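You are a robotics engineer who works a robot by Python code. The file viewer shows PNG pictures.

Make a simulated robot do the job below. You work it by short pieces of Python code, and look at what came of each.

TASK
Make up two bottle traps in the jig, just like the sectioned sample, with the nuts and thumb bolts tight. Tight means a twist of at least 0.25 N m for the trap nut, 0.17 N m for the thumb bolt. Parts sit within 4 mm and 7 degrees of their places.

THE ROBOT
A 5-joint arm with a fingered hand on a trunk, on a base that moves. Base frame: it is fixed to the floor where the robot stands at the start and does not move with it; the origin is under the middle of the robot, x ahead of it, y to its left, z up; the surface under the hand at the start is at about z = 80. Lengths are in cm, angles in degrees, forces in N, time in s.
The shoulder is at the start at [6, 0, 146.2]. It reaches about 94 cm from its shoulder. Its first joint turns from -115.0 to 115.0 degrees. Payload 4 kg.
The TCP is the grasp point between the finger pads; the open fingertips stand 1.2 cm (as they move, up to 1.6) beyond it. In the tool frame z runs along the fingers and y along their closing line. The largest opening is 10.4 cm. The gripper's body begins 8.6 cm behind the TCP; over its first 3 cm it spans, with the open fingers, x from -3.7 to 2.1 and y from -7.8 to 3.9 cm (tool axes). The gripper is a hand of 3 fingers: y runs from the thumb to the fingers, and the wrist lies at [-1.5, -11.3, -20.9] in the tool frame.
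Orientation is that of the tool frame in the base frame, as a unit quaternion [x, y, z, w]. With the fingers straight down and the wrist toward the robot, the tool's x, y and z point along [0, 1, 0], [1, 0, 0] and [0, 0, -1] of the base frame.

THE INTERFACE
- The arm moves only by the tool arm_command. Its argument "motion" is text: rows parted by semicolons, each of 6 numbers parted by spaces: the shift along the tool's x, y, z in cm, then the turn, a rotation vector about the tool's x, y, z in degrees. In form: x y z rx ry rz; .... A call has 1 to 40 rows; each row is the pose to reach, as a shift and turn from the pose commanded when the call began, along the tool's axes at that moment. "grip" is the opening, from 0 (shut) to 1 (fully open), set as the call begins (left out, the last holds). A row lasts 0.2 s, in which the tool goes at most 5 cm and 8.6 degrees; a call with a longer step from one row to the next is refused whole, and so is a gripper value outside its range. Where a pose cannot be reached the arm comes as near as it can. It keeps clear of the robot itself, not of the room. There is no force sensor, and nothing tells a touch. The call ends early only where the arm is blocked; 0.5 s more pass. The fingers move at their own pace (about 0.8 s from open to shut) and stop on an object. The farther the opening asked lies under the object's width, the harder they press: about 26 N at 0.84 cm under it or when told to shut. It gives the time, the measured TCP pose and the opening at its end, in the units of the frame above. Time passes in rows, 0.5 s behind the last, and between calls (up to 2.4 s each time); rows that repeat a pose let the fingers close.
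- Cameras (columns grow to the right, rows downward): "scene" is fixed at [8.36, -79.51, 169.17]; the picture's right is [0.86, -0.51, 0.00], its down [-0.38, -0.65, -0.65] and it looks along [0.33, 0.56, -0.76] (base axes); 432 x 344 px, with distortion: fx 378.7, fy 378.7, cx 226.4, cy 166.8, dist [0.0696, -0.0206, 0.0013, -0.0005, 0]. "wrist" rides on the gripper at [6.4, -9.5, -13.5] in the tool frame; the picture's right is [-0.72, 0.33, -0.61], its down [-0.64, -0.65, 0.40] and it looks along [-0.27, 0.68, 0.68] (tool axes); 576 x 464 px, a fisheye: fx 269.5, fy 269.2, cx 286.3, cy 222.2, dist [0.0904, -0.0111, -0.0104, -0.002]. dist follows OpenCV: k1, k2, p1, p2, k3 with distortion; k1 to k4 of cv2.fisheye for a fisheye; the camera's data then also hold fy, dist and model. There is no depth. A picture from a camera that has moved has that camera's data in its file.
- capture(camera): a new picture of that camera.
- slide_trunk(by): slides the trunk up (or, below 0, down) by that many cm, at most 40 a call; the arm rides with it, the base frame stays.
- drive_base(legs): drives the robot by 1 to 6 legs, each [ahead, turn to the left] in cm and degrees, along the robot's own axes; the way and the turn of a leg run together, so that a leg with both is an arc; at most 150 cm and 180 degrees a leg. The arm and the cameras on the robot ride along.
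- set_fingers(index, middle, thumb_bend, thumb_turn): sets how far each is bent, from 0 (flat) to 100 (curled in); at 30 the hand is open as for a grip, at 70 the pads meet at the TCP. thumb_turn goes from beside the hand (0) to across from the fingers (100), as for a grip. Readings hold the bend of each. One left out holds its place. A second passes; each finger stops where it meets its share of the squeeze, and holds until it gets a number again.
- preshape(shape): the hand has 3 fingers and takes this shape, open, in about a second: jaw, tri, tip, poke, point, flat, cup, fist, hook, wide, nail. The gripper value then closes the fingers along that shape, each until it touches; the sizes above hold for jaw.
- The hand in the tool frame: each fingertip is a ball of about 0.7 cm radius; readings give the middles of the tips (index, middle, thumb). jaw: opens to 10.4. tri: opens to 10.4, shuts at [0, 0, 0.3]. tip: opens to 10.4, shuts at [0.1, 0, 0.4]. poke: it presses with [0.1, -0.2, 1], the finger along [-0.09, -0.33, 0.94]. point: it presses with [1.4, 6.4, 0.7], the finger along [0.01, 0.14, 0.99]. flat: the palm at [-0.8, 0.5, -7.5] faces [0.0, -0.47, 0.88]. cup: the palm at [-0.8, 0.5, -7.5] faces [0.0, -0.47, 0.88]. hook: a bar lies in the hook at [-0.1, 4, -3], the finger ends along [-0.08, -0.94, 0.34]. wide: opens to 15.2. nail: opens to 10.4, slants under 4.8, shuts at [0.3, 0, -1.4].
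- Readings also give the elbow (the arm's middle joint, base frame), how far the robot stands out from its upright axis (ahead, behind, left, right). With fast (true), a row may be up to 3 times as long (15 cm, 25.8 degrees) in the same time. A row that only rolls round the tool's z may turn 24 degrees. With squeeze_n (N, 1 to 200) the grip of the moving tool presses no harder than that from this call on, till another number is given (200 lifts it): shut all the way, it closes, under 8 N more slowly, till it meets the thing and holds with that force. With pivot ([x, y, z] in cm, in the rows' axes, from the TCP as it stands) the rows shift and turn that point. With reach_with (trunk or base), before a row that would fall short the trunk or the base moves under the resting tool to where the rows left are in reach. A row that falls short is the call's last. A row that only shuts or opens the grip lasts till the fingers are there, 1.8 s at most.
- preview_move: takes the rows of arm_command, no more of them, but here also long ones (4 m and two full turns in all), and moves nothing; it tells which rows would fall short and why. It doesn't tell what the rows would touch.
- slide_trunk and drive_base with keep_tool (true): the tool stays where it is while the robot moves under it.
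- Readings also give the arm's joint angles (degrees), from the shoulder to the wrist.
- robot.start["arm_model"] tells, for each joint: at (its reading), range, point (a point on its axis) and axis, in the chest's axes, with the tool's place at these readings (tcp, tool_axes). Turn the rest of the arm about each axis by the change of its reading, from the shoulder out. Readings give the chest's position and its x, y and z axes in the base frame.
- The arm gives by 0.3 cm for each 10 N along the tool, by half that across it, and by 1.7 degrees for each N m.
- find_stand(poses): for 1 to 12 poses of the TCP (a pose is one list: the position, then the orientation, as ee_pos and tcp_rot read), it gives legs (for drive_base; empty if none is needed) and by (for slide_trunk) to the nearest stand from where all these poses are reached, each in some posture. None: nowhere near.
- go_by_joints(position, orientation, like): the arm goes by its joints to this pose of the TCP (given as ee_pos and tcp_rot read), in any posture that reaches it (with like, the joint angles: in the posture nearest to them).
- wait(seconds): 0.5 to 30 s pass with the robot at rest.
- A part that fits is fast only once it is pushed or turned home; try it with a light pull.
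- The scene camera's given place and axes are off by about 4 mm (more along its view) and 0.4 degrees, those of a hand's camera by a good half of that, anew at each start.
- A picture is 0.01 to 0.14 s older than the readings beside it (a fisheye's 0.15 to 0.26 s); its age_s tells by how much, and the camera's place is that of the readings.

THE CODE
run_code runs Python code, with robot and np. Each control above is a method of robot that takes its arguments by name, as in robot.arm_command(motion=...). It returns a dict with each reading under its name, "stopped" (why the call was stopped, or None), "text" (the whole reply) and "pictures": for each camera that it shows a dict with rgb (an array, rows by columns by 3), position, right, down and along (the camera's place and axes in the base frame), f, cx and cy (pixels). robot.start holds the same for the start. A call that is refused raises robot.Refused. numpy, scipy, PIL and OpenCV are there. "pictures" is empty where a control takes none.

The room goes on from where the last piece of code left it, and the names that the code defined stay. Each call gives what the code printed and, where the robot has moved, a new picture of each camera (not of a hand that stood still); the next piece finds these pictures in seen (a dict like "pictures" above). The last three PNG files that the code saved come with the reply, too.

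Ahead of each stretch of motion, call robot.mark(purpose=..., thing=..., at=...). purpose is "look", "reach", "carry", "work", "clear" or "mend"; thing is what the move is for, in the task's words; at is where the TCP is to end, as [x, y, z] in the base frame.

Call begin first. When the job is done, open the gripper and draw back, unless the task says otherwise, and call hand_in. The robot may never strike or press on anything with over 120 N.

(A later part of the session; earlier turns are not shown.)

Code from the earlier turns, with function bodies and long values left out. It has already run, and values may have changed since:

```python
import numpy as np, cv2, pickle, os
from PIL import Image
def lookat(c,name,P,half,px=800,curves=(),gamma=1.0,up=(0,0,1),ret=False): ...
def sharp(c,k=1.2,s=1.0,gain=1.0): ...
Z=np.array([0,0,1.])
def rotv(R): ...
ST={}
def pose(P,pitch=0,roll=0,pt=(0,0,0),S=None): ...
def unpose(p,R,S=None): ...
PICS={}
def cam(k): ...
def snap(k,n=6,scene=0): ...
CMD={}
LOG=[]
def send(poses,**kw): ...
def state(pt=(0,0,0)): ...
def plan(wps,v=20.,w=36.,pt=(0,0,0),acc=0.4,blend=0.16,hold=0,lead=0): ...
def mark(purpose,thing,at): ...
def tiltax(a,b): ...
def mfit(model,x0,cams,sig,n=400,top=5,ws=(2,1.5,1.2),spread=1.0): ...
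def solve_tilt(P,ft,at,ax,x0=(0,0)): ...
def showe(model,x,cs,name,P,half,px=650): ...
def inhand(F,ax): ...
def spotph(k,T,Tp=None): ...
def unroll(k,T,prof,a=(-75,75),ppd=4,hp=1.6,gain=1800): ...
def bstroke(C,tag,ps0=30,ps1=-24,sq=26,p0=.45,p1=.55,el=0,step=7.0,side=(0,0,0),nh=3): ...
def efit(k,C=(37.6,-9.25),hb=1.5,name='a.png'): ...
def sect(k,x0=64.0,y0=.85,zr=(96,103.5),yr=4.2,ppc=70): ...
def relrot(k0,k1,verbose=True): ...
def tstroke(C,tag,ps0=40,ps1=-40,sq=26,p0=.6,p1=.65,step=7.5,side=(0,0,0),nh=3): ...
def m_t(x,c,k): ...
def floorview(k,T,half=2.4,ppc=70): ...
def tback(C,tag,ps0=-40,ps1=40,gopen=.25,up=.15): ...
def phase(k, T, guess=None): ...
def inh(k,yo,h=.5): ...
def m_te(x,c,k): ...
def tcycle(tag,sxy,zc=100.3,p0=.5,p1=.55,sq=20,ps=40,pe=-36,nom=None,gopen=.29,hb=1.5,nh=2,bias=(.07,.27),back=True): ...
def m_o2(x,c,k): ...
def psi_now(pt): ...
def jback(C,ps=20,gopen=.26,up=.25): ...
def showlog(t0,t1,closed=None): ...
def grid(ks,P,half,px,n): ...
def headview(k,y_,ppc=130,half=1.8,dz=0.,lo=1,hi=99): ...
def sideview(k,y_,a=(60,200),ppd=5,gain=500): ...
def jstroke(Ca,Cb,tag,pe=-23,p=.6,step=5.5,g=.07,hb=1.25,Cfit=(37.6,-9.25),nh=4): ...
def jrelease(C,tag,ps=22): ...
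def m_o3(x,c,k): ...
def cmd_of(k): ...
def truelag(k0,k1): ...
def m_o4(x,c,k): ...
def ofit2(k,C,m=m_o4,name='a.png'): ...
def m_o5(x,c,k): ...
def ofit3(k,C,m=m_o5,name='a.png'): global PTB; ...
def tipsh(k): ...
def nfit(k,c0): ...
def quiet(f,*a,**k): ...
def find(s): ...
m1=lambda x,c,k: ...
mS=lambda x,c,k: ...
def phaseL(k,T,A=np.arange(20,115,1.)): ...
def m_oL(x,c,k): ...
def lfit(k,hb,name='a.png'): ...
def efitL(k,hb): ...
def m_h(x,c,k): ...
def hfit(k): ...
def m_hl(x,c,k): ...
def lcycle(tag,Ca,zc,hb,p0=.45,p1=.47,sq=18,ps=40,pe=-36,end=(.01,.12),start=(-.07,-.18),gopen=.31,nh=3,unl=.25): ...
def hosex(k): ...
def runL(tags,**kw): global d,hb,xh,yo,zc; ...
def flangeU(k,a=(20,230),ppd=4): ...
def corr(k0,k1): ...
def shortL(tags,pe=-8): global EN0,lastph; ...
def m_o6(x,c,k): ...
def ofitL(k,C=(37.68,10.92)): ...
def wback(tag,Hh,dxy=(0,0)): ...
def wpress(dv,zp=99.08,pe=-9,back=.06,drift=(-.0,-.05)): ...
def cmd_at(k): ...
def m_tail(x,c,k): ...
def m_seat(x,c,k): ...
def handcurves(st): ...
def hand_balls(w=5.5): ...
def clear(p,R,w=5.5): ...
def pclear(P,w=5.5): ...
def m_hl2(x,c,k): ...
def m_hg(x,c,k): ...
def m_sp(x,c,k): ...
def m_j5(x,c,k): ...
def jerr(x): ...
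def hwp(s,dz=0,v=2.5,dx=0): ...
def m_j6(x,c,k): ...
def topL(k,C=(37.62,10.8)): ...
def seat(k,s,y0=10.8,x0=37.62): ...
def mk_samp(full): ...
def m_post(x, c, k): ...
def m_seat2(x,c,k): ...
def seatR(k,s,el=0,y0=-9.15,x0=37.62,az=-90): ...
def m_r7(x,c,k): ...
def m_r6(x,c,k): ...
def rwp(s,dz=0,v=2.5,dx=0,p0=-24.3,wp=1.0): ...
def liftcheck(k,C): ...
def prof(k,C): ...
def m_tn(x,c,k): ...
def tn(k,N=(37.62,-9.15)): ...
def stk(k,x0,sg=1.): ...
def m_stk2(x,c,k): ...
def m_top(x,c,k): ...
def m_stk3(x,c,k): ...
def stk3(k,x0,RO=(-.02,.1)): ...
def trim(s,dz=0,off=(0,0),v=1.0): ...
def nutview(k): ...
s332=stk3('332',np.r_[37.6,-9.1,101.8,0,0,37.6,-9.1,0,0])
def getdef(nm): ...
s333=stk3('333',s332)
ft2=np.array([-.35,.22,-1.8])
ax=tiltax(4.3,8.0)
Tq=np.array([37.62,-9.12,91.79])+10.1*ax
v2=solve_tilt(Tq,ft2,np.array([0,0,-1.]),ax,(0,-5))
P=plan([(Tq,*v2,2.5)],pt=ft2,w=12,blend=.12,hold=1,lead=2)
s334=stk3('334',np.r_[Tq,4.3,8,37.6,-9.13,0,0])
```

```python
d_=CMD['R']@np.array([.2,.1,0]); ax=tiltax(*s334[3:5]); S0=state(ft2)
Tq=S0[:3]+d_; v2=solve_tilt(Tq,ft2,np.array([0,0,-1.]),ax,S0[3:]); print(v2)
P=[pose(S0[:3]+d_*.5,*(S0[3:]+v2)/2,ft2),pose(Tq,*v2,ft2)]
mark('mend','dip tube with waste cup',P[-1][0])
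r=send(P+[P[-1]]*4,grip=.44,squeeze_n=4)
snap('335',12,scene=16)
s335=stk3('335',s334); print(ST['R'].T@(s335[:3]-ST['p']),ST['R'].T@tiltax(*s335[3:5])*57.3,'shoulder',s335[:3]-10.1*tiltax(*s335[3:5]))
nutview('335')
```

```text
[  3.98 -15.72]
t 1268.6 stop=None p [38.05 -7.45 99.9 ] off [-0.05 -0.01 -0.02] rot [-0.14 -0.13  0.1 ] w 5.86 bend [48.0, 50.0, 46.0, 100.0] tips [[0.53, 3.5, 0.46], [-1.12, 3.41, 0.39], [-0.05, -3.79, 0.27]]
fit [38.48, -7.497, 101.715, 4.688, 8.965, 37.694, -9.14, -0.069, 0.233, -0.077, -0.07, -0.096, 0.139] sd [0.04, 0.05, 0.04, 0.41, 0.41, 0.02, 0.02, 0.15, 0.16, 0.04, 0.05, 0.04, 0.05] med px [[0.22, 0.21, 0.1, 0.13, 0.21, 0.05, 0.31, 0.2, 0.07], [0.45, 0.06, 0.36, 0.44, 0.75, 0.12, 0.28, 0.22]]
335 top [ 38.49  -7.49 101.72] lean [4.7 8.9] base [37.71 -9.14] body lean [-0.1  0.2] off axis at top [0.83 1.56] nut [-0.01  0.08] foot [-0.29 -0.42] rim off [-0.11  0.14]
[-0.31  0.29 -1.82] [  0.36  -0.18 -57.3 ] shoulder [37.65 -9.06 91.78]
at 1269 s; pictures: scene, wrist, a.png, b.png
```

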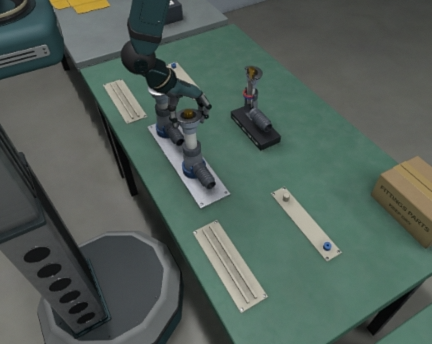

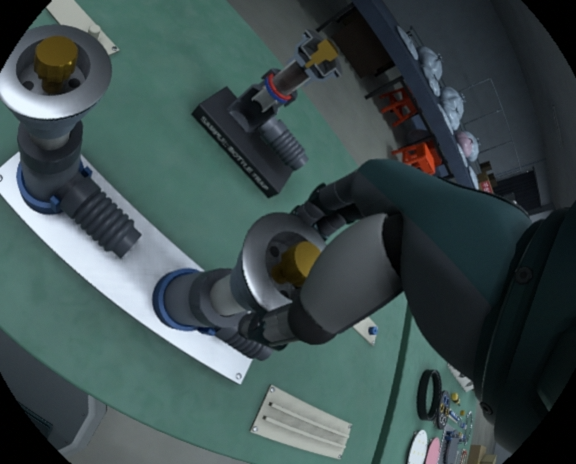

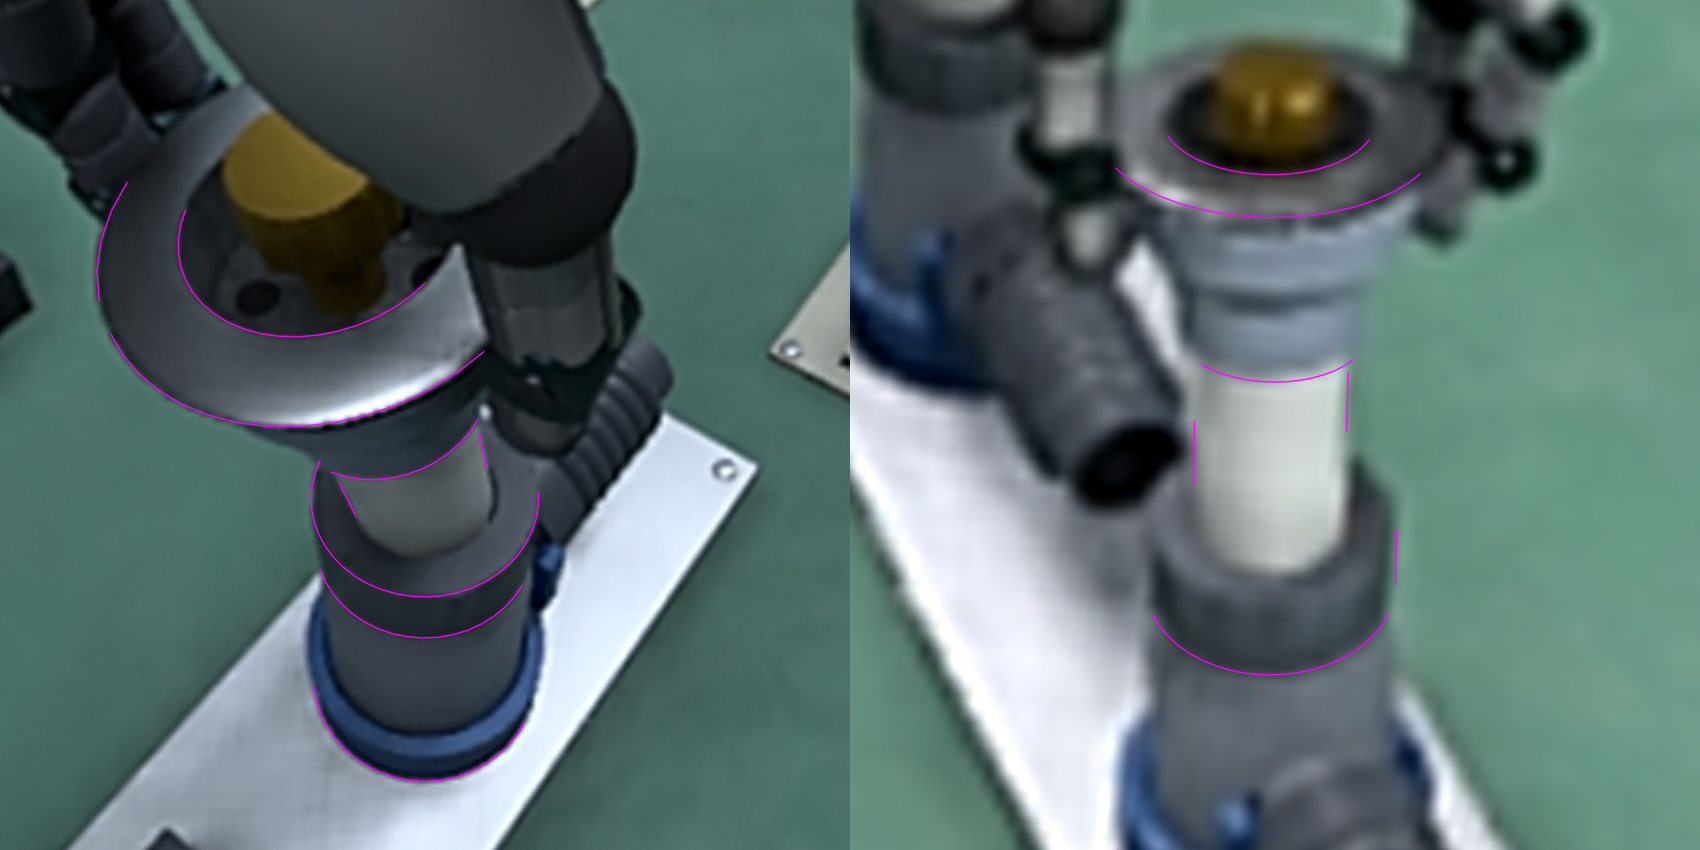

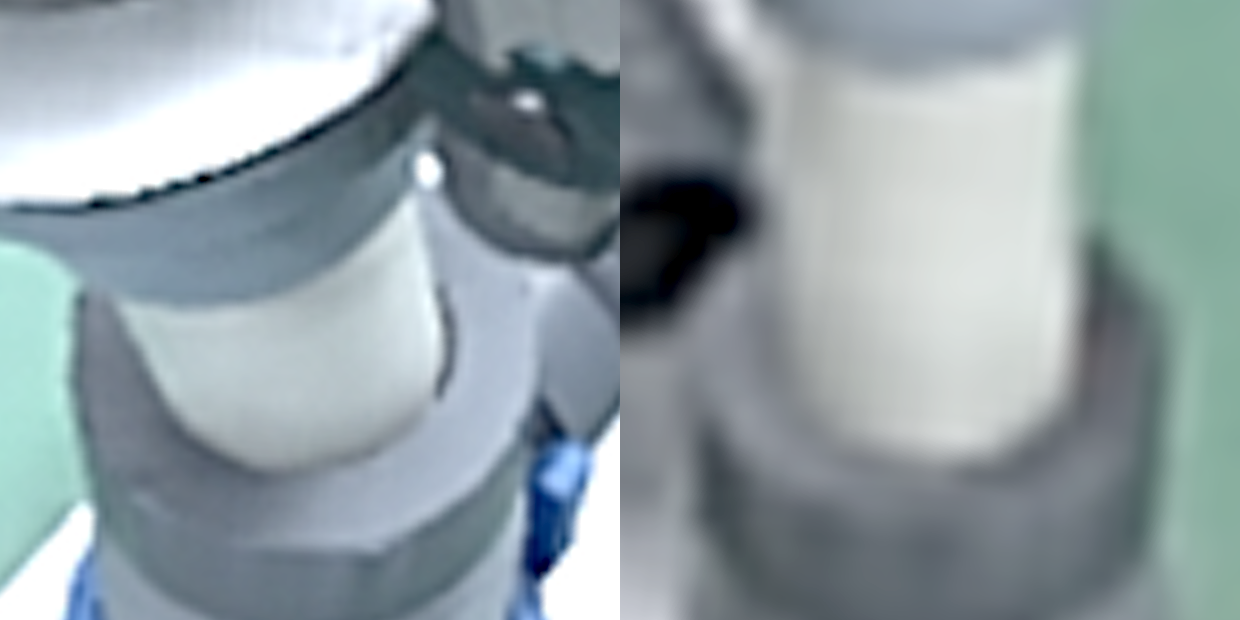

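```python
ln=np.array([4.9,8.7]); ax=tiltax(*ln); Fn=np.array([38.46,-7.54,101.74])-10.1*ax; fb,at=inhand(Fn,ax); print(Fn,fb)
v0=state(fb)[3:]; wps=[]; vv=v0
for f_,dz in ((.6,.05),(.2,.03),(0,-.1),(0,-.3)):
    T=Fn+[0,-.02*(1-f_),dz]; vv=solve_tilt(T,fb,at,tiltax(*(ln*f_)),vv); wps.append((T,*vv,.7))
print(wps)
P=plan(wps,pt=fb,w=11,blend=.1,hold=1); print(len(P),P[-1][0])
mark('mend','dip tube with waste cup',P[-1][0])
r=send(P)
snap('336',12,scene=16)
s336=stk3('336',np.r_[37.6,-9.1,101.65,0,0,37.6,-9.1,0,0]); print(ST['R'].T@(s336[:3]-ST['p']),ST['R'].T@tiltax(*s336[3:5])*57.3,'shoulder',s336[:3]-10.1*tiltax(*s336[3:5]))
nutview('336')
```

```text
[37.61 -9.06 91.79] [-0.41  0.24  8.29]
[(array([37.61, -9.07, 91.84]), np.float64(2.0514460610797283), np.float64(-9.294286052613215), 0.7), (array([37.61, -9.08, 91.82]), np.float64(0.6861509726137246), np.float64(-2.8225864396906544), 0.7), (array([37.61, -9.08, 91.69]), np.float64(0.21959363190585593), np.float64(0.43800250634486665), 0.7), (array([37.61, -9.08, 91.49]), np.float64(0.21959363190585593), np.float64(0.43800250634486665), 0.7)]
14 [37.53 -8.66 99.79]
t 1271.5 stop=None p [ 37.63  -8.76 100.11] off [ 0.1  -0.1   0.32] rot [-0.23 -0.06 -0.02] w 5.74 bend [48.0, 51.0, 47.0, 100.0] tips [[0.53, 3.5, 0.46], [-1.11, 3.22, 0.33], [-0.05, -3.79, 0.27]]
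fit [37.728, -8.852, 101.92, 1.428, 2.822, 37.614, -9.118, -0.301, -0.439, -0.015, -0.05, -0.027, 0.136] sd [0.04, 0.05, 0.04, 0.37, 0.46, 0.02, 0.02, 0.15, 0.15, 0.04, 0.05, 0.04, 0.05] med px [[0.18, 0.14, 0.32, 0.12, 0.46, 0.09, 0.38, 0.25, 0.05], [0.26, 0.23, 0.29, 0.23, 0.51, 0.11, 0.22, 0.27]]
336 top [ 37.73  -8.83 101.94] lean [1.5 2.9] base [37.62 -9.12] body lean [-0.3 -0.4] off axis at top [0.23 0.45] nut [-0.08 -0.14] foot [-0.18 -0.32] rim off [-0.04  0.12]
[-0.03  0.11 -1.83] [  3.33   0.39 -57.2 ] shoulder [37.47 -9.34 91.86]
at 1272 s; pictures: scene, wrist, a.png, b.png
```

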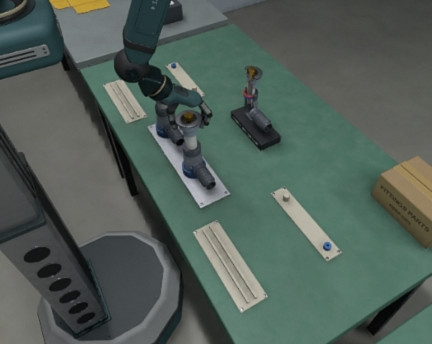

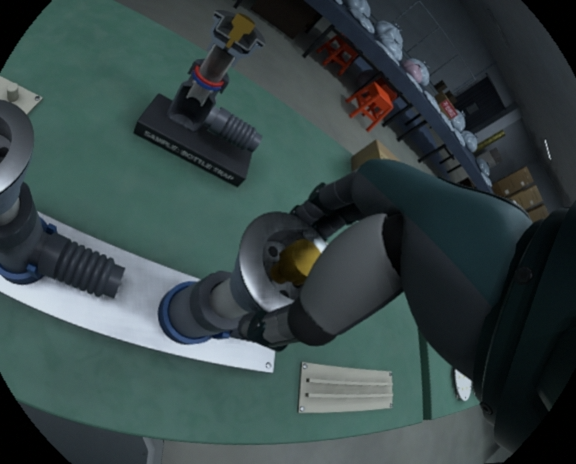

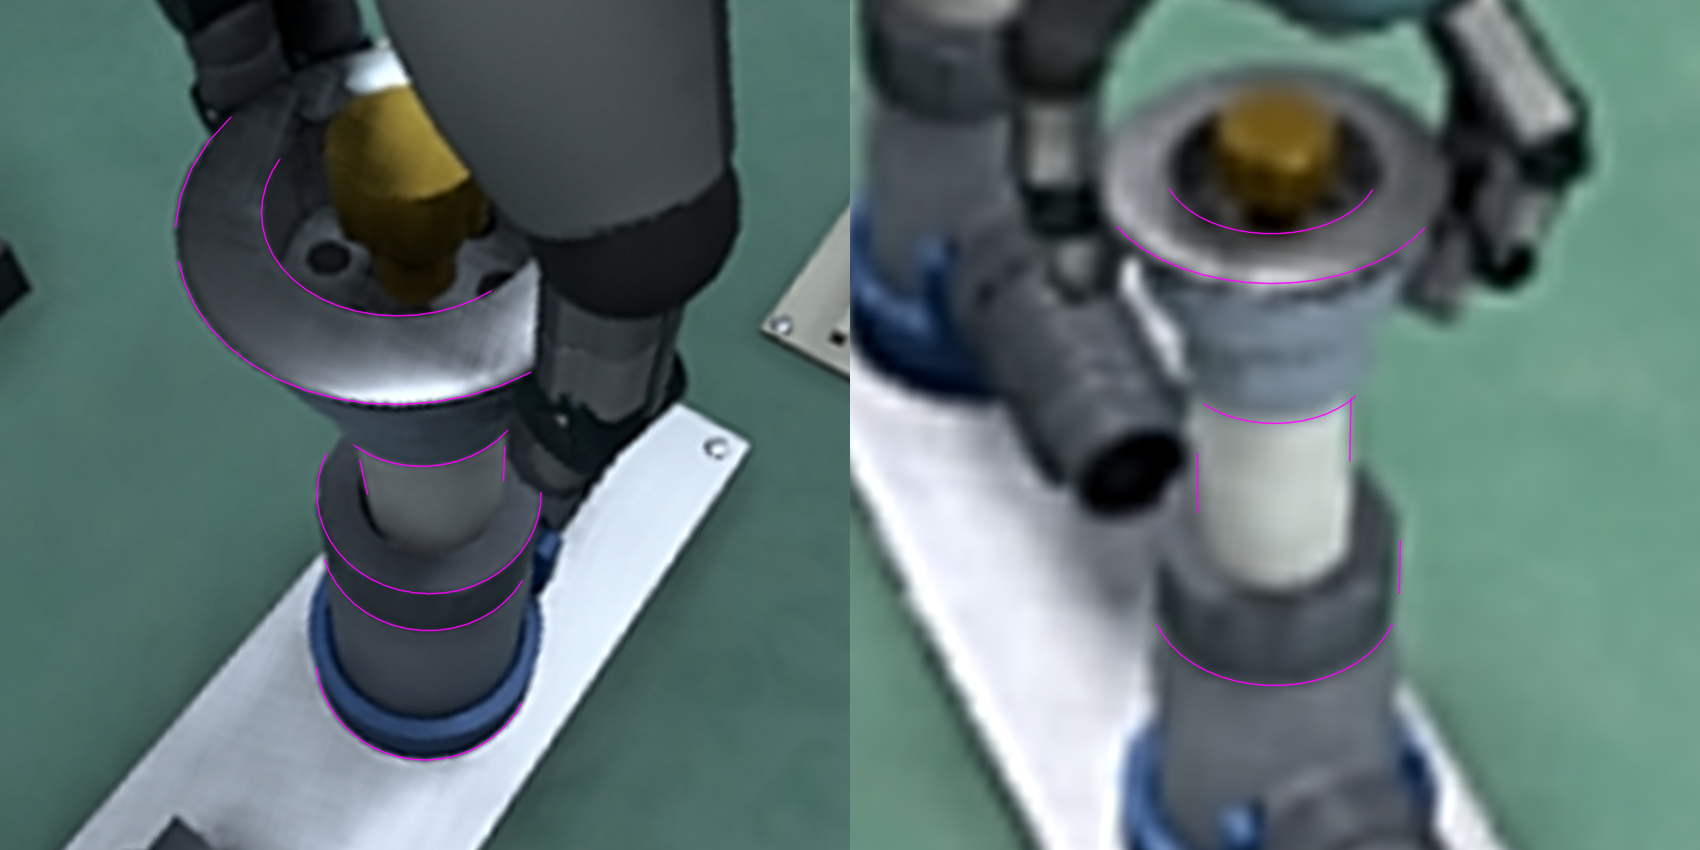

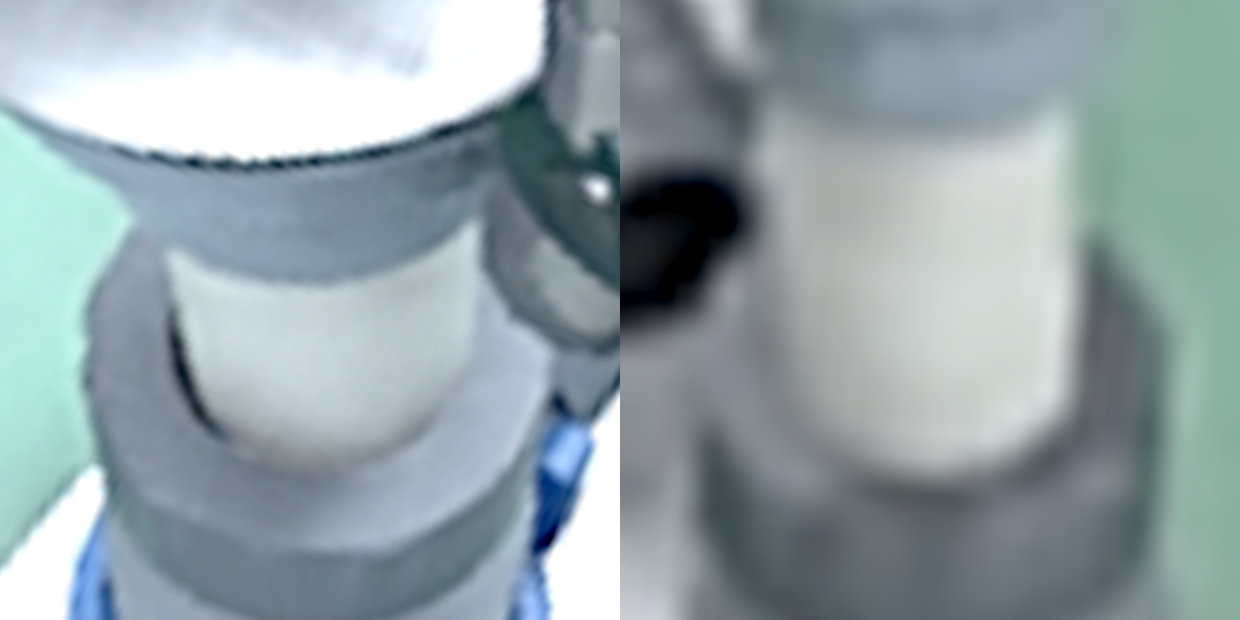

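```python
s=s336; ax=tiltax(*s[3:5]); u=np.array([.46,.89,0])
sh=s[:3]-10.1*ax
fb=ST['R'].T@(sh-ST['p']); at=ST['R'].T@ax; print('in hand',fb,at*57.3, 'cmd puts it at',CMD['p']+CMD['R']@fb)
now=CMD['p']+CMD['R']@fb
T0=np.r_[now[:2],91.83]; T1=np.r_[s[5:7]+.10*u[:2]+[-.04,.07],91.84]
v0=state(fb)[3:]; v1=solve_tilt(T1,fb,at,tiltax(*(-1.6*u[:2])),v0); print(v0,v1,T0,T1)
P=[pose(T0,*v0,fb)]+[pose(T0+(T1-T0)*f_,*(v0+(v1-v0)*f_),fb) for f_ in (.2,.55,.85,1,1)]
print(P[-1][0],'top',P[-1][0]+P[-1][1]@(fb+10.1*at))
mark('mend','dip tube with waste cup',P[-1][0])
r=send(P)
snap('337',12,scene=16)
s337=stk3('337',np.r_[37.6,-9.2,101.95,0,0,37.6,-9.1,0,0]); print(ST['R'].T@(s337[:3]-ST['p']),ST['R'].T@tiltax(*s337[3:5])*57.3,'shoulder',s337[:3]-10.1*tiltax(*s337[3:5]))
nutview('337')
```

```text
in hand [-0.62  0.04  8.25] [  3.33   0.39 -57.2 ] cmd puts it at [37.36 -9.21 91.54]
[0.22 0.42] [-0.71  8.08] [37.36 -9.21 91.83] [37.62 -8.96 91.84]
[ 37.48  -9.   100.11] top [ 37.49  -9.21 101.94]
t 1272.8 stop=None p [ 37.47  -9.11 100.11] off [-0.01 -0.11 -0.  ] rot [-0.12 -0.14 -0.24] w 5.73 bend [48.0, 51.0, 47.0, 100.0] tips [[0.53, 3.5, 0.46], [-1.11, 3.22, 0.33], [-0.05, -3.79, 0.27]]
fit [37.627, -9.342, 102.047, -0.484, -1.862, 37.813, -8.963, -0.317, -0.63, -0.132, -0.11, -0.013, 0.109] sd [0.04, 0.04, 0.05, 0.36, 0.48, 0.03, 0.02, 0.16, 0.16, 0.04, 0.05, 0.04, 0.05] med px [[0.11, 0.26, 0.22, 0.1, 0.45, 0.15, 0.29, 0.19, 0.1], [0.11, 0.43, 0.12, 0.18, 0.71, 0.15, 0.37, 0.16]]
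337 top [ 37.62  -9.34 102.07] lean [-0.3 -2. ] base [37.83 -8.95] body lean [-0.4 -0.7] off axis at top [-0.06 -0.14] nut [-0.07  0.09] foot [-0.07  0.16] rim off [-0.03  0.13]
[ 0.02  0.26 -1.97] [  2.93   1.19 -57.21] shoulder [37.68 -8.99 91.98]
at 1273 s; pictures: scene, wrist, a.png, b.png
```

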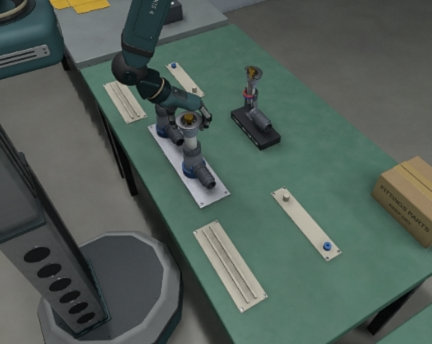

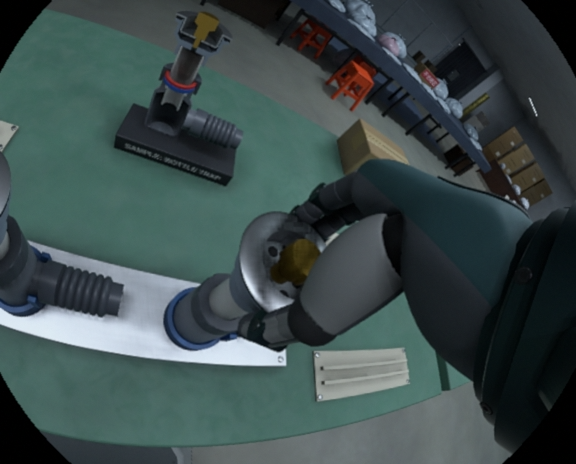

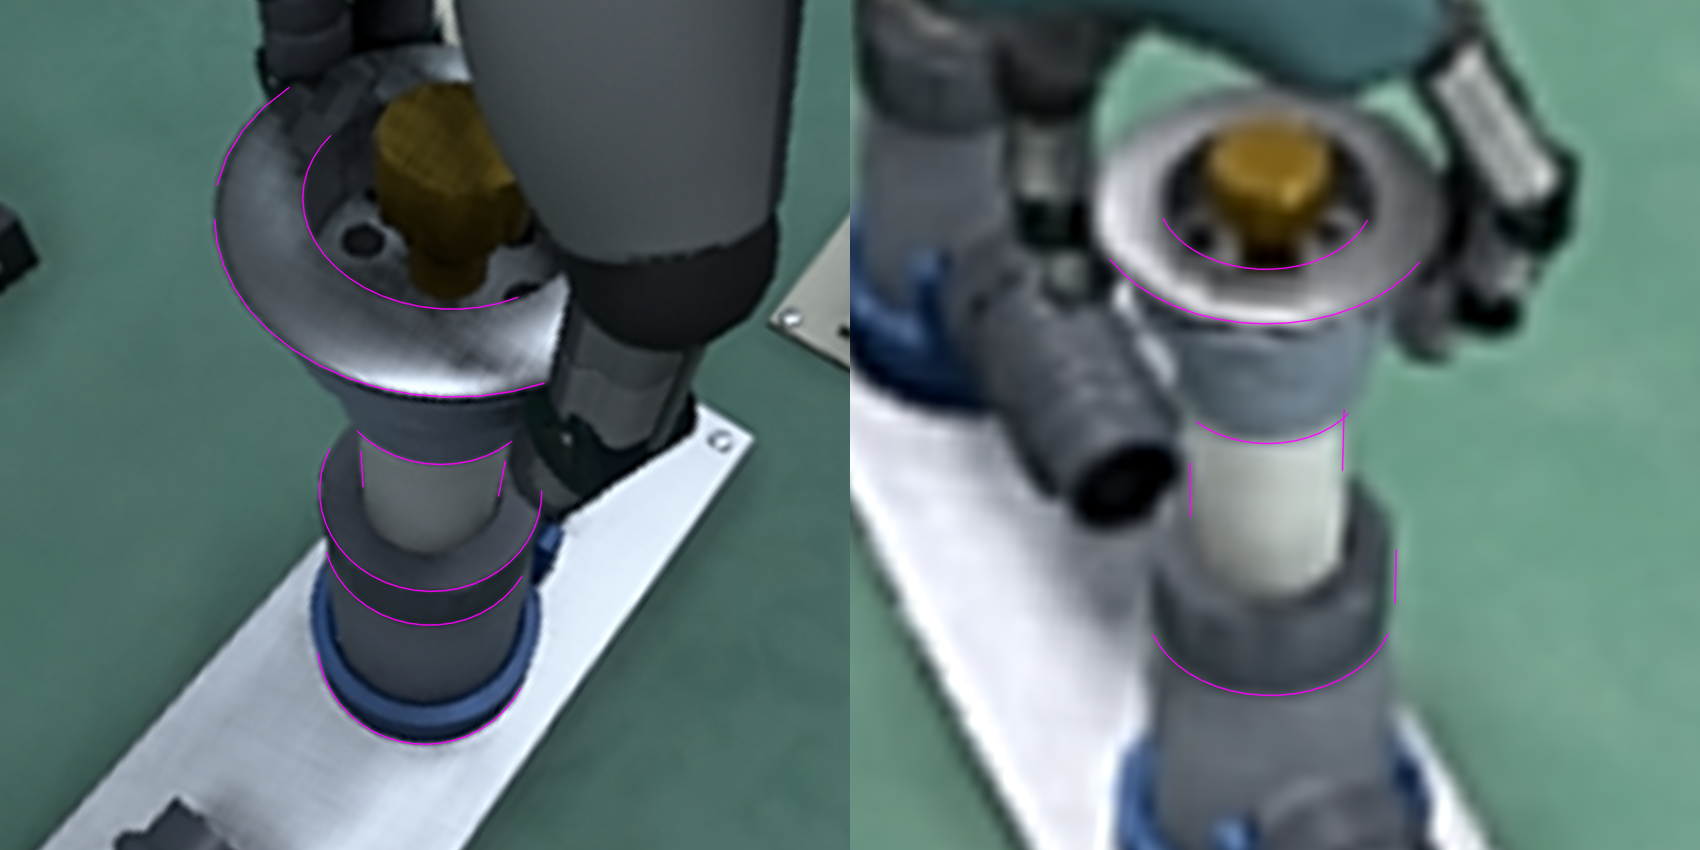

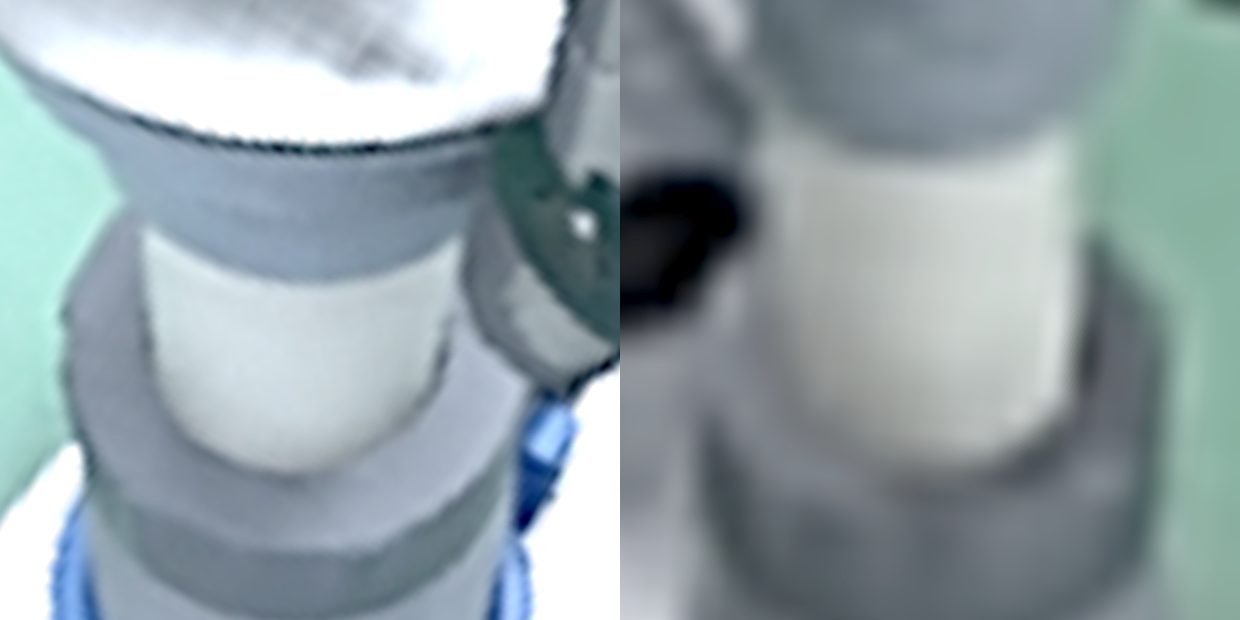

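```python
snap('338',16,scene=24)
def shift_s(k0,k1,P,half,mask=None,px=200):
    A=[lookat(cam('s'+k),None,P,half,px,ret=True)[1].astype(np.float32).mean(2) for k in (k0,k1)]
    A=[cv2.GaussianBlur(a,(0,0),2) for a in A]
    gy,gx=np.gradient((A[0]+A[1])/2); m=np.ones_like(gx,bool) if mask is None else mask(*np.meshgrid(np.linspace(-half,half,px),np.linspace(-half,half,px)))
    J=np.c_[gx[m],gy[m],A[0][m],np.ones(m.sum())]; x=np.linalg.lstsq(J,(A[0]-A[1])[m],rcond=None)[0]
    return (x[:2]*2*half/px).round(3)
for k in ['332','335','336','337','338']:
    print(k,'nut right/down',shift_s('334',k,[37.62,-9.12,90.5],3.2,lambda X,Y:(Y>.6)|((X>1.9)&(Y>-.5))),'hose tail',shift_s('334',k,[37.5,-19.5,85.6],3))
s338=stk3('338',s337); print(ST['R'].T@(s338[:3]-ST['p']),ST['R'].T@tiltax(*s338[3:5])*57.3,'shoulder',s338[:3]-10.1*tiltax(*s338[3:5]))
print(np.array(cam('338')['position'])-cam('337')['position'])
ims=[lookat(sharp(cam(k),.9,gain=2.2),None,np.r_[globals()['s'+k][5:7]+10.9*tiltax(*globals()['s'+k][7:9])[:2],92.0],2.9,560,gamma=.8,ret=True)[1] for k in ['330','331','332','335','336','338']]
Image.fromarray(np.vstack([np.hstack(ims[:3]),np.hstack(ims[3:])])).save('b.png')
```

```text
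332 nut right/down [-0.01  0.23] hose tail [0.12 0.22]
335 nut right/down [-0.04 -0.03] hose tail [-0.06 -0.04]
336 nut right/down [-0.03 -0.01] hose tail [-0.03  0.04]
337 nut right/down [-0.01 -0.03] hose tail [-0.01 -0.01]
338 nut right/down [-0.01 -0.03] hose tail [-0.01 -0.01]
fit [37.625, -9.344, 102.057, -0.459, -1.952, 37.827, -8.954, -0.403, -0.704, -0.134, -0.116, -0.015, 0.117] sd [0.04, 0.04, 0.05, 0.36, 0.48, 0.02, 0.02, 0.16, 0.15, 0.04, 0.05, 0.04, 0.05] med px [[0.09, 0.23, 0.25, 0.13, 0.46, 0.12, 0.29, 0.21, 0.08], [0.14, 0.45, 0.12, 0.15, 0.67, 0.12, 0.37, 0.14]]
338 top [ 37.63  -9.34 102.06] lean [-0.5 -1.9] base [37.83 -8.95] body lean [-0.4 -0.7] off axis at top [-0.06 -0.14] nut [-0.05  0.08] foot [-0.05  0.14] rim off [-0.02  0.11]
[ 0.03  0.26 -1.95] [  2.96   1.05 -57.21] shoulder [37.71 -9.   91.97]
[0. 0. 0.]
at 1273 s; pictures: a.png, b.png
```

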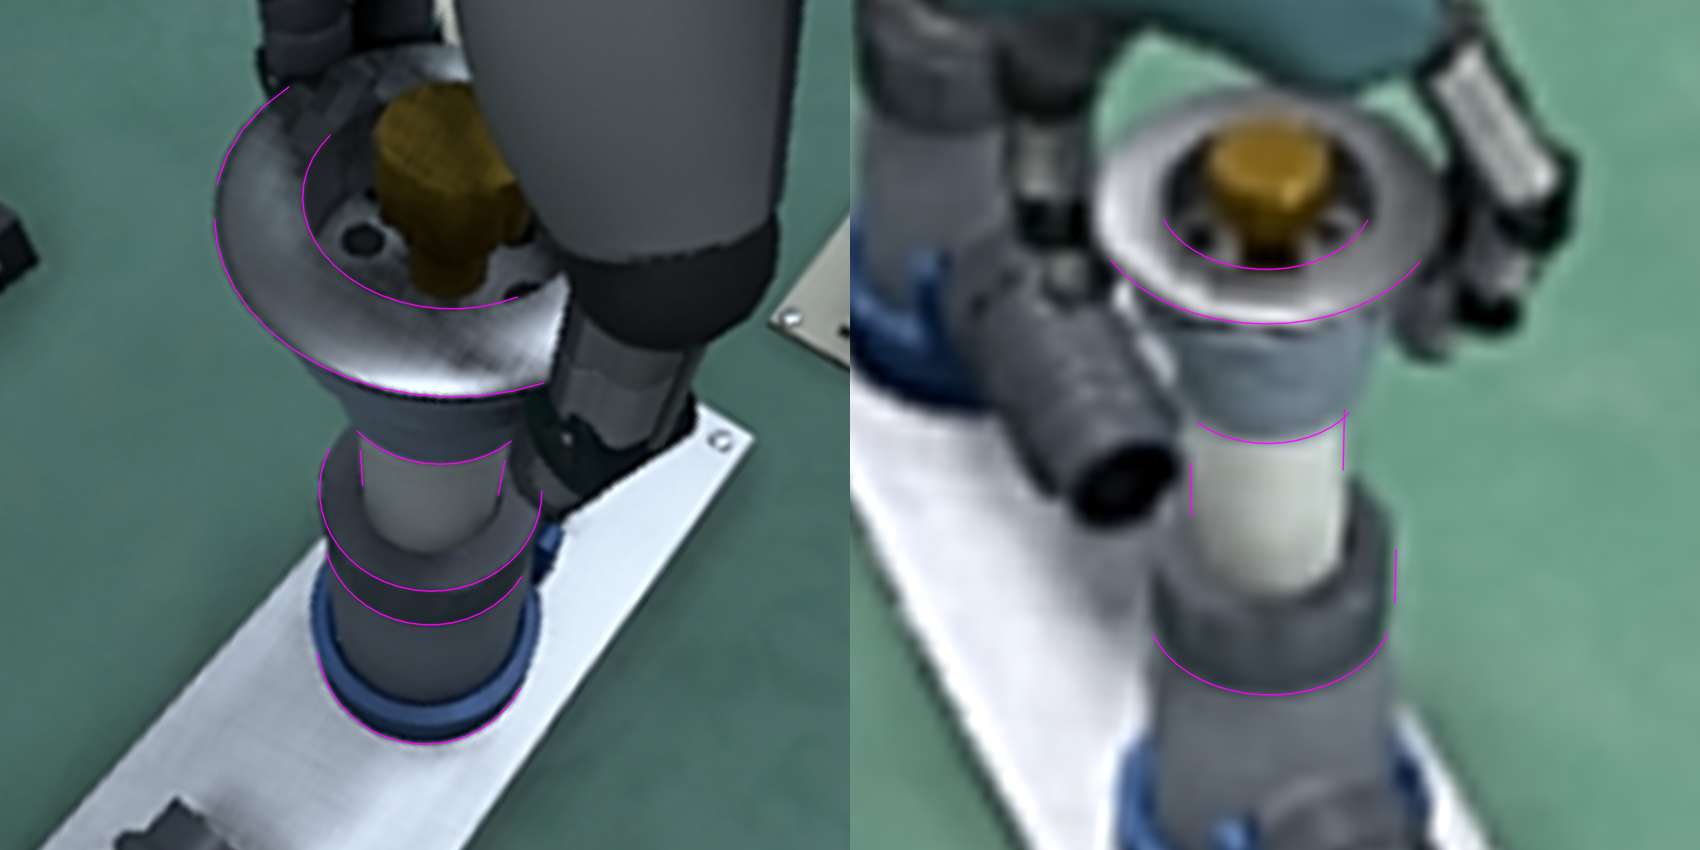

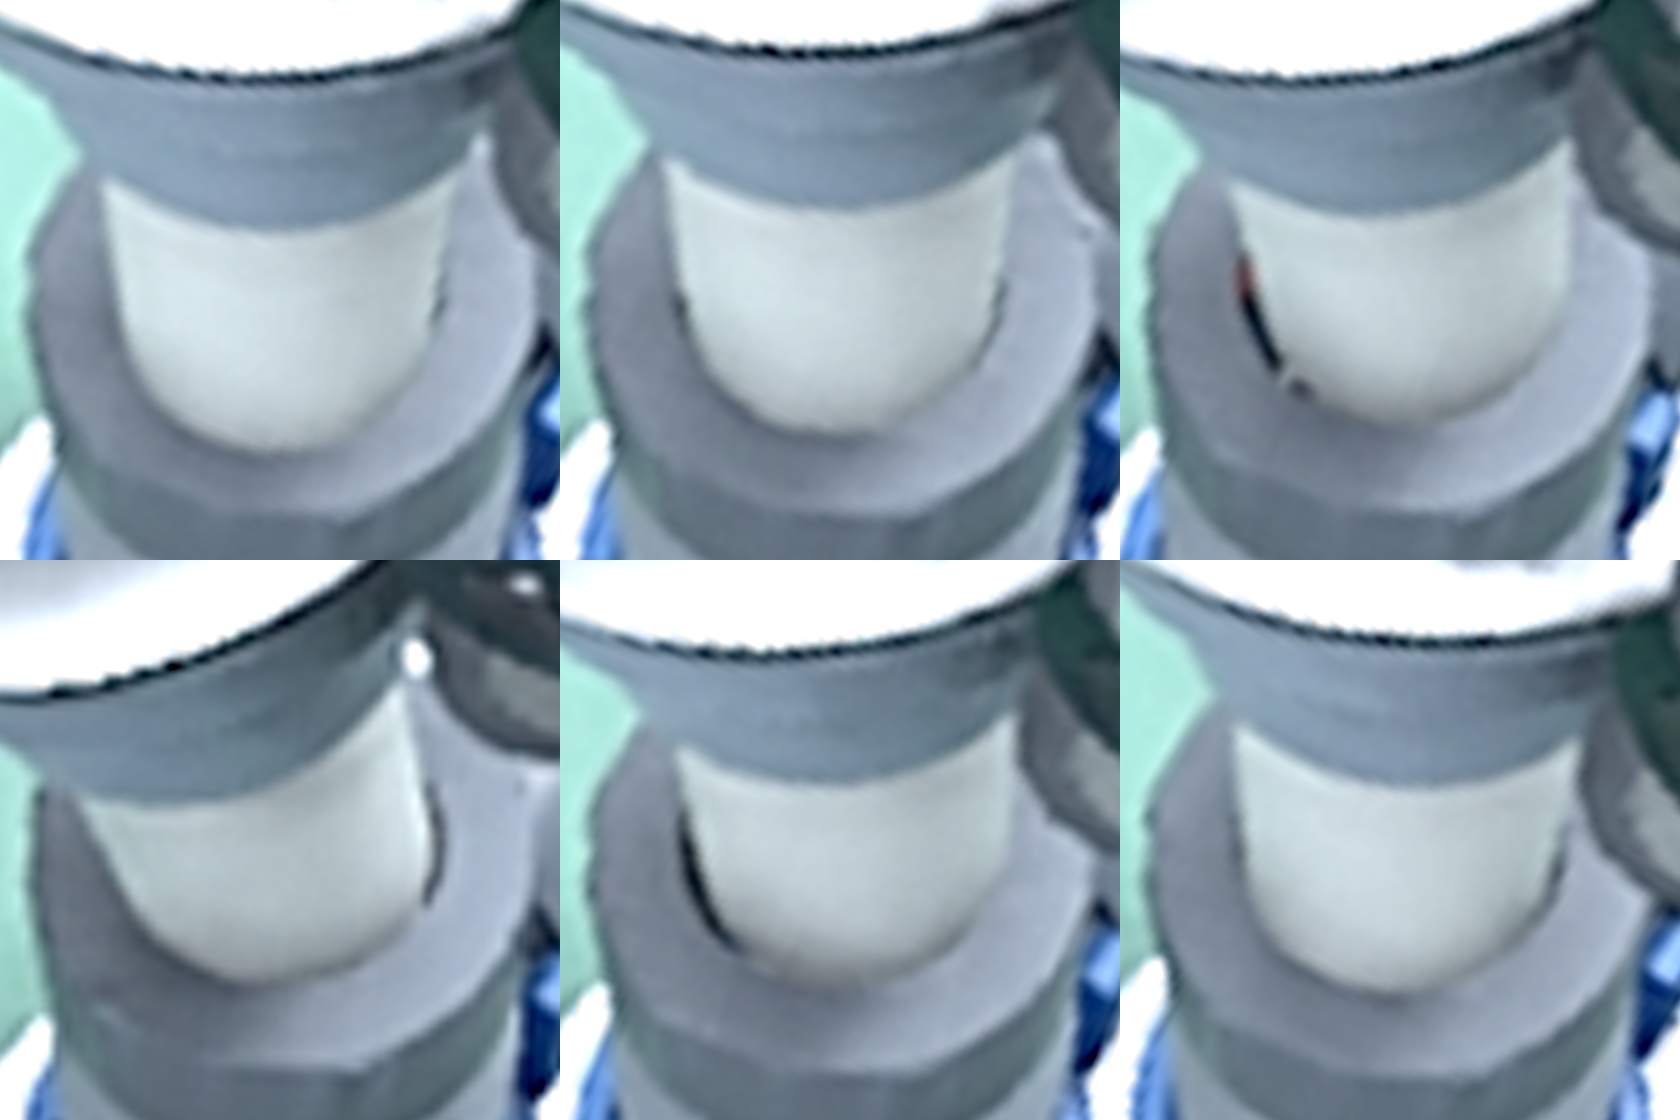

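```python
S0=state(fb); d_=np.array([.03,-.05,0])
P=[pose(S0[:3]+d_*f_-dz*Z,*S0[3:],fb) for f_,dz in ((1,.03),(1,.15),(1,.35),(1,.55),(1,.62),(1,.62),(1,.62))]
mark('mend','dip tube with waste cup',P[-1][0])
r=send(P)
snap('339',12,scene=16)
s339=stk3('339',np.r_[37.6,-9.2,101.5,0,-1,37.6,-9.1,0,0]); print(ST['R'].T@(s339[:3]-ST['p']),ST['R'].T@tiltax(*s339[3:5])*57.3,'shoulder',s339[:3]-10.1*tiltax(*s339[3:5]))
nutview('339')
print('nut right/down',shift_s('334','339',[37.62,-9.12,90.5],3.2,lambda X,Y:(Y>.6)|((X>1.9)&(Y>-.5))))
```

```text
t 1274.3 stop=None p [37.32 -9.1  99.43] off [-0.19 -0.05 -0.06] rot [-0.28 -0.36 -0.04] w 5.68 bend [49.0, 51.0, 47.0, 100.0] tips [[0.73, 3.39, 0.44], [-1.11, 3.22, 0.33], [-0.05, -3.79, 0.27]]
fit [37.486, -9.278, 101.196, -0.185, -0.748, 37.599, -9.13, -0.217, -0.162, -0.005, -0.067, -0.023, 0.126] sd [0.04, 0.05, 0.04, 0.36, 0.55, 0.02, 0.02, 0.15, 0.15, 0.04, 0.05, 0.04, 0.05] med px [[0.09, 0.42, 0.16, 0.1, 0.36, 0.52, 0.23, 0.26, 0.05], [0.2, 0.29, 0.08, 0.18, 0.4, 0.08, 0.24, 0.29]]
339 top [ 37.49  -9.3  101.17] lean [-0.2 -0.8] base [37.6  -9.13] body lean [-0.2 -0.2] off axis at top [-0.03 -0.11] nut [-0.03  0.  ] foot [-0.03  0.05] rim off [-0.01  0.13]
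[ 0.04  0.26 -1.74] [  3.99   1.04 -57.15] shoulder [37.53 -9.15 91.07]
nut right/down [-0.04 -0.04]
at 1274 s; pictures: scene, wrist, a.png, b.png
```

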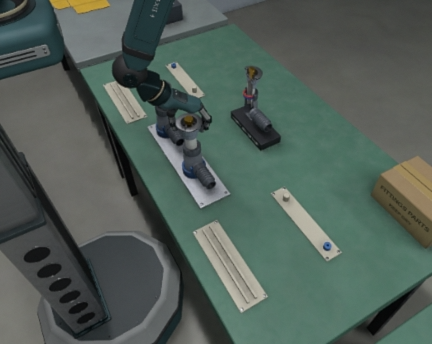

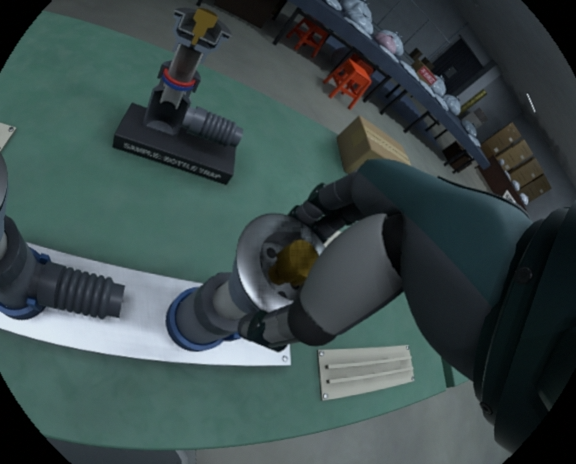

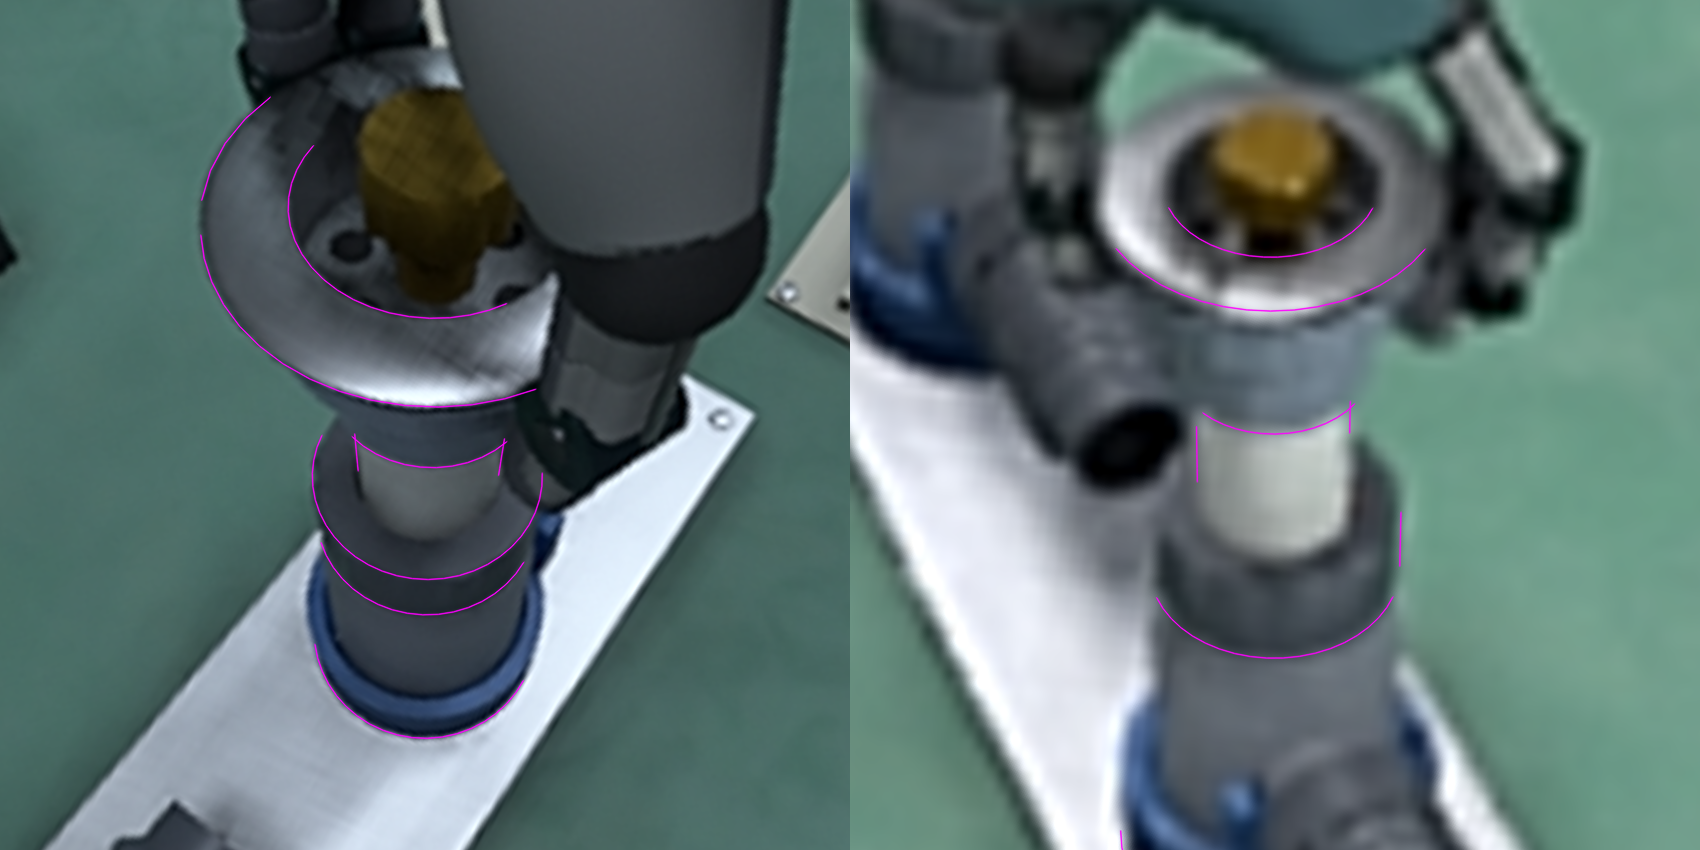

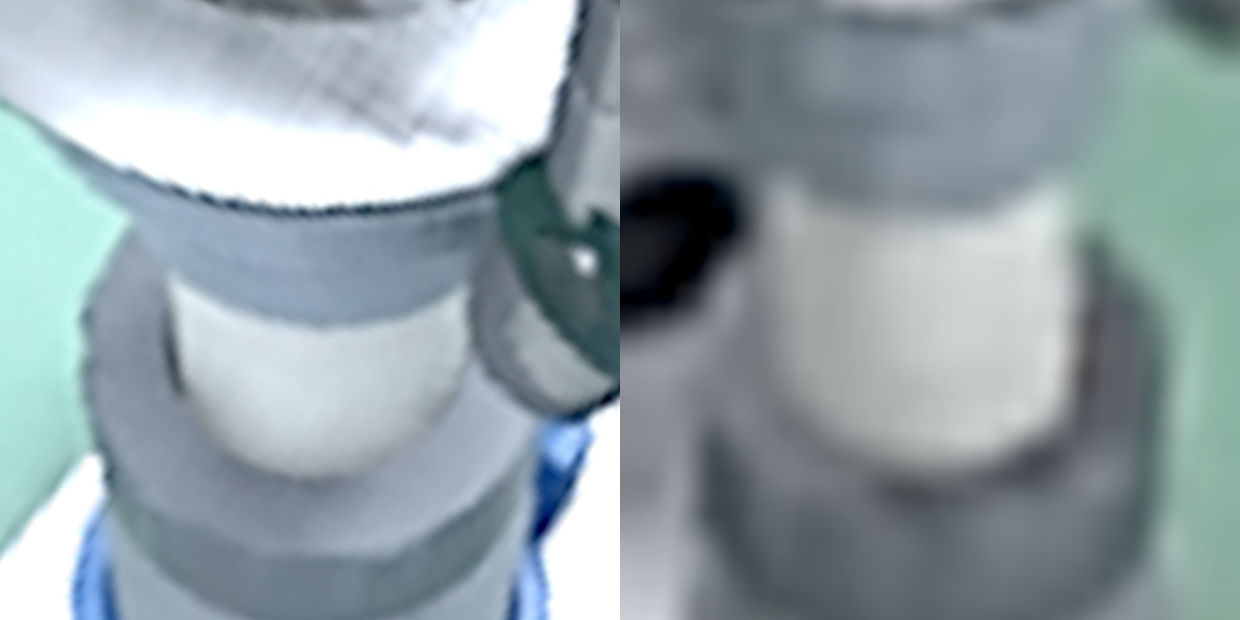

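```python
ftop=np.array([.04,.26,-1.78]); S0=state(ftop)
P=plan([(S0[:3]+[.07,.06,-.7],S0[3],S0[4]-.6,2.2),(S0[:3]+[.09,.06,-1.8],S0[3],S0[4]-.8,2.2),(S0[:3]+[.09,.06,-2.25],S0[3],S0[4]-.8,1.2)],pt=ftop,blend=.1,hold=2)
print(len(P),P[-1][0])
mark('mend','dip tube with waste cup',P[-1][0])
r=send(P)
snap('340',12,scene=16)
AL,AR=-135,70; cs=[cam('340'),cam('s340')]
t340=mfit(m_top,np.r_[37.6,-9.2,99.3,0,0,1.19,0,0,0,-.08],cs,sig=[.2,.2,.2,2,2,.1,.1,.1,.1,.1],n=2500,top=6)
showe(m_top,t340,cs,'a.png',[37.6,-9.1,93],9,800); print(t340.round(2),ST['R'].T@(t340[:3]-ST['p']))
print('nut right/down',shift_s('334','340',[37.62,-9.12,90.5],3.2,lambda X,Y:(Y>.6)|((X>1.9)&(Y>-.5))))
print('top vs seated before',shift_s('316','340',[37.6,-9.2,99.2],3.2,lambda X,Y:(np.hypot(X,Y)<2.6)))
```

```text
10 [37.59 -9.01 97.24]
t 1276.4 stop=None p [37.62 -9.01 97.38] off [ 0.03 -0.    0.14] rot [-0.2  -0.38 -0.19] w 5.59 bend [49.0, 51.0, 46.0, 100.0] tips [[0.65, 3.39, 0.38], [-1.11, 3.22, 0.33], [0.06, -3.83, 0.33]]
fit [37.586, -8.966, 99.188, -0.056, -2.169, 1.197, -0.026, -0.148, 0.054, -0.086] sd [0.04, 0.03, 0.06, 0.52, 0.73, 0.05, 0.04, 0.04, 0.05, 0.09] med px [[0.38, 0.13, 0.13, 0.34], [0.2, 0.17, 0.21]]
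[37.59 -8.97 99.19 -0.06 -2.17  1.2  -0.03 -0.15  0.05 -0.09] [ 0.17 -0.02 -1.8 ]
nut right/down [-0.01 -0.03]
top vs seated before [-0.05  0.06]
at 1276 s; pictures: scene, wrist, a.png
```

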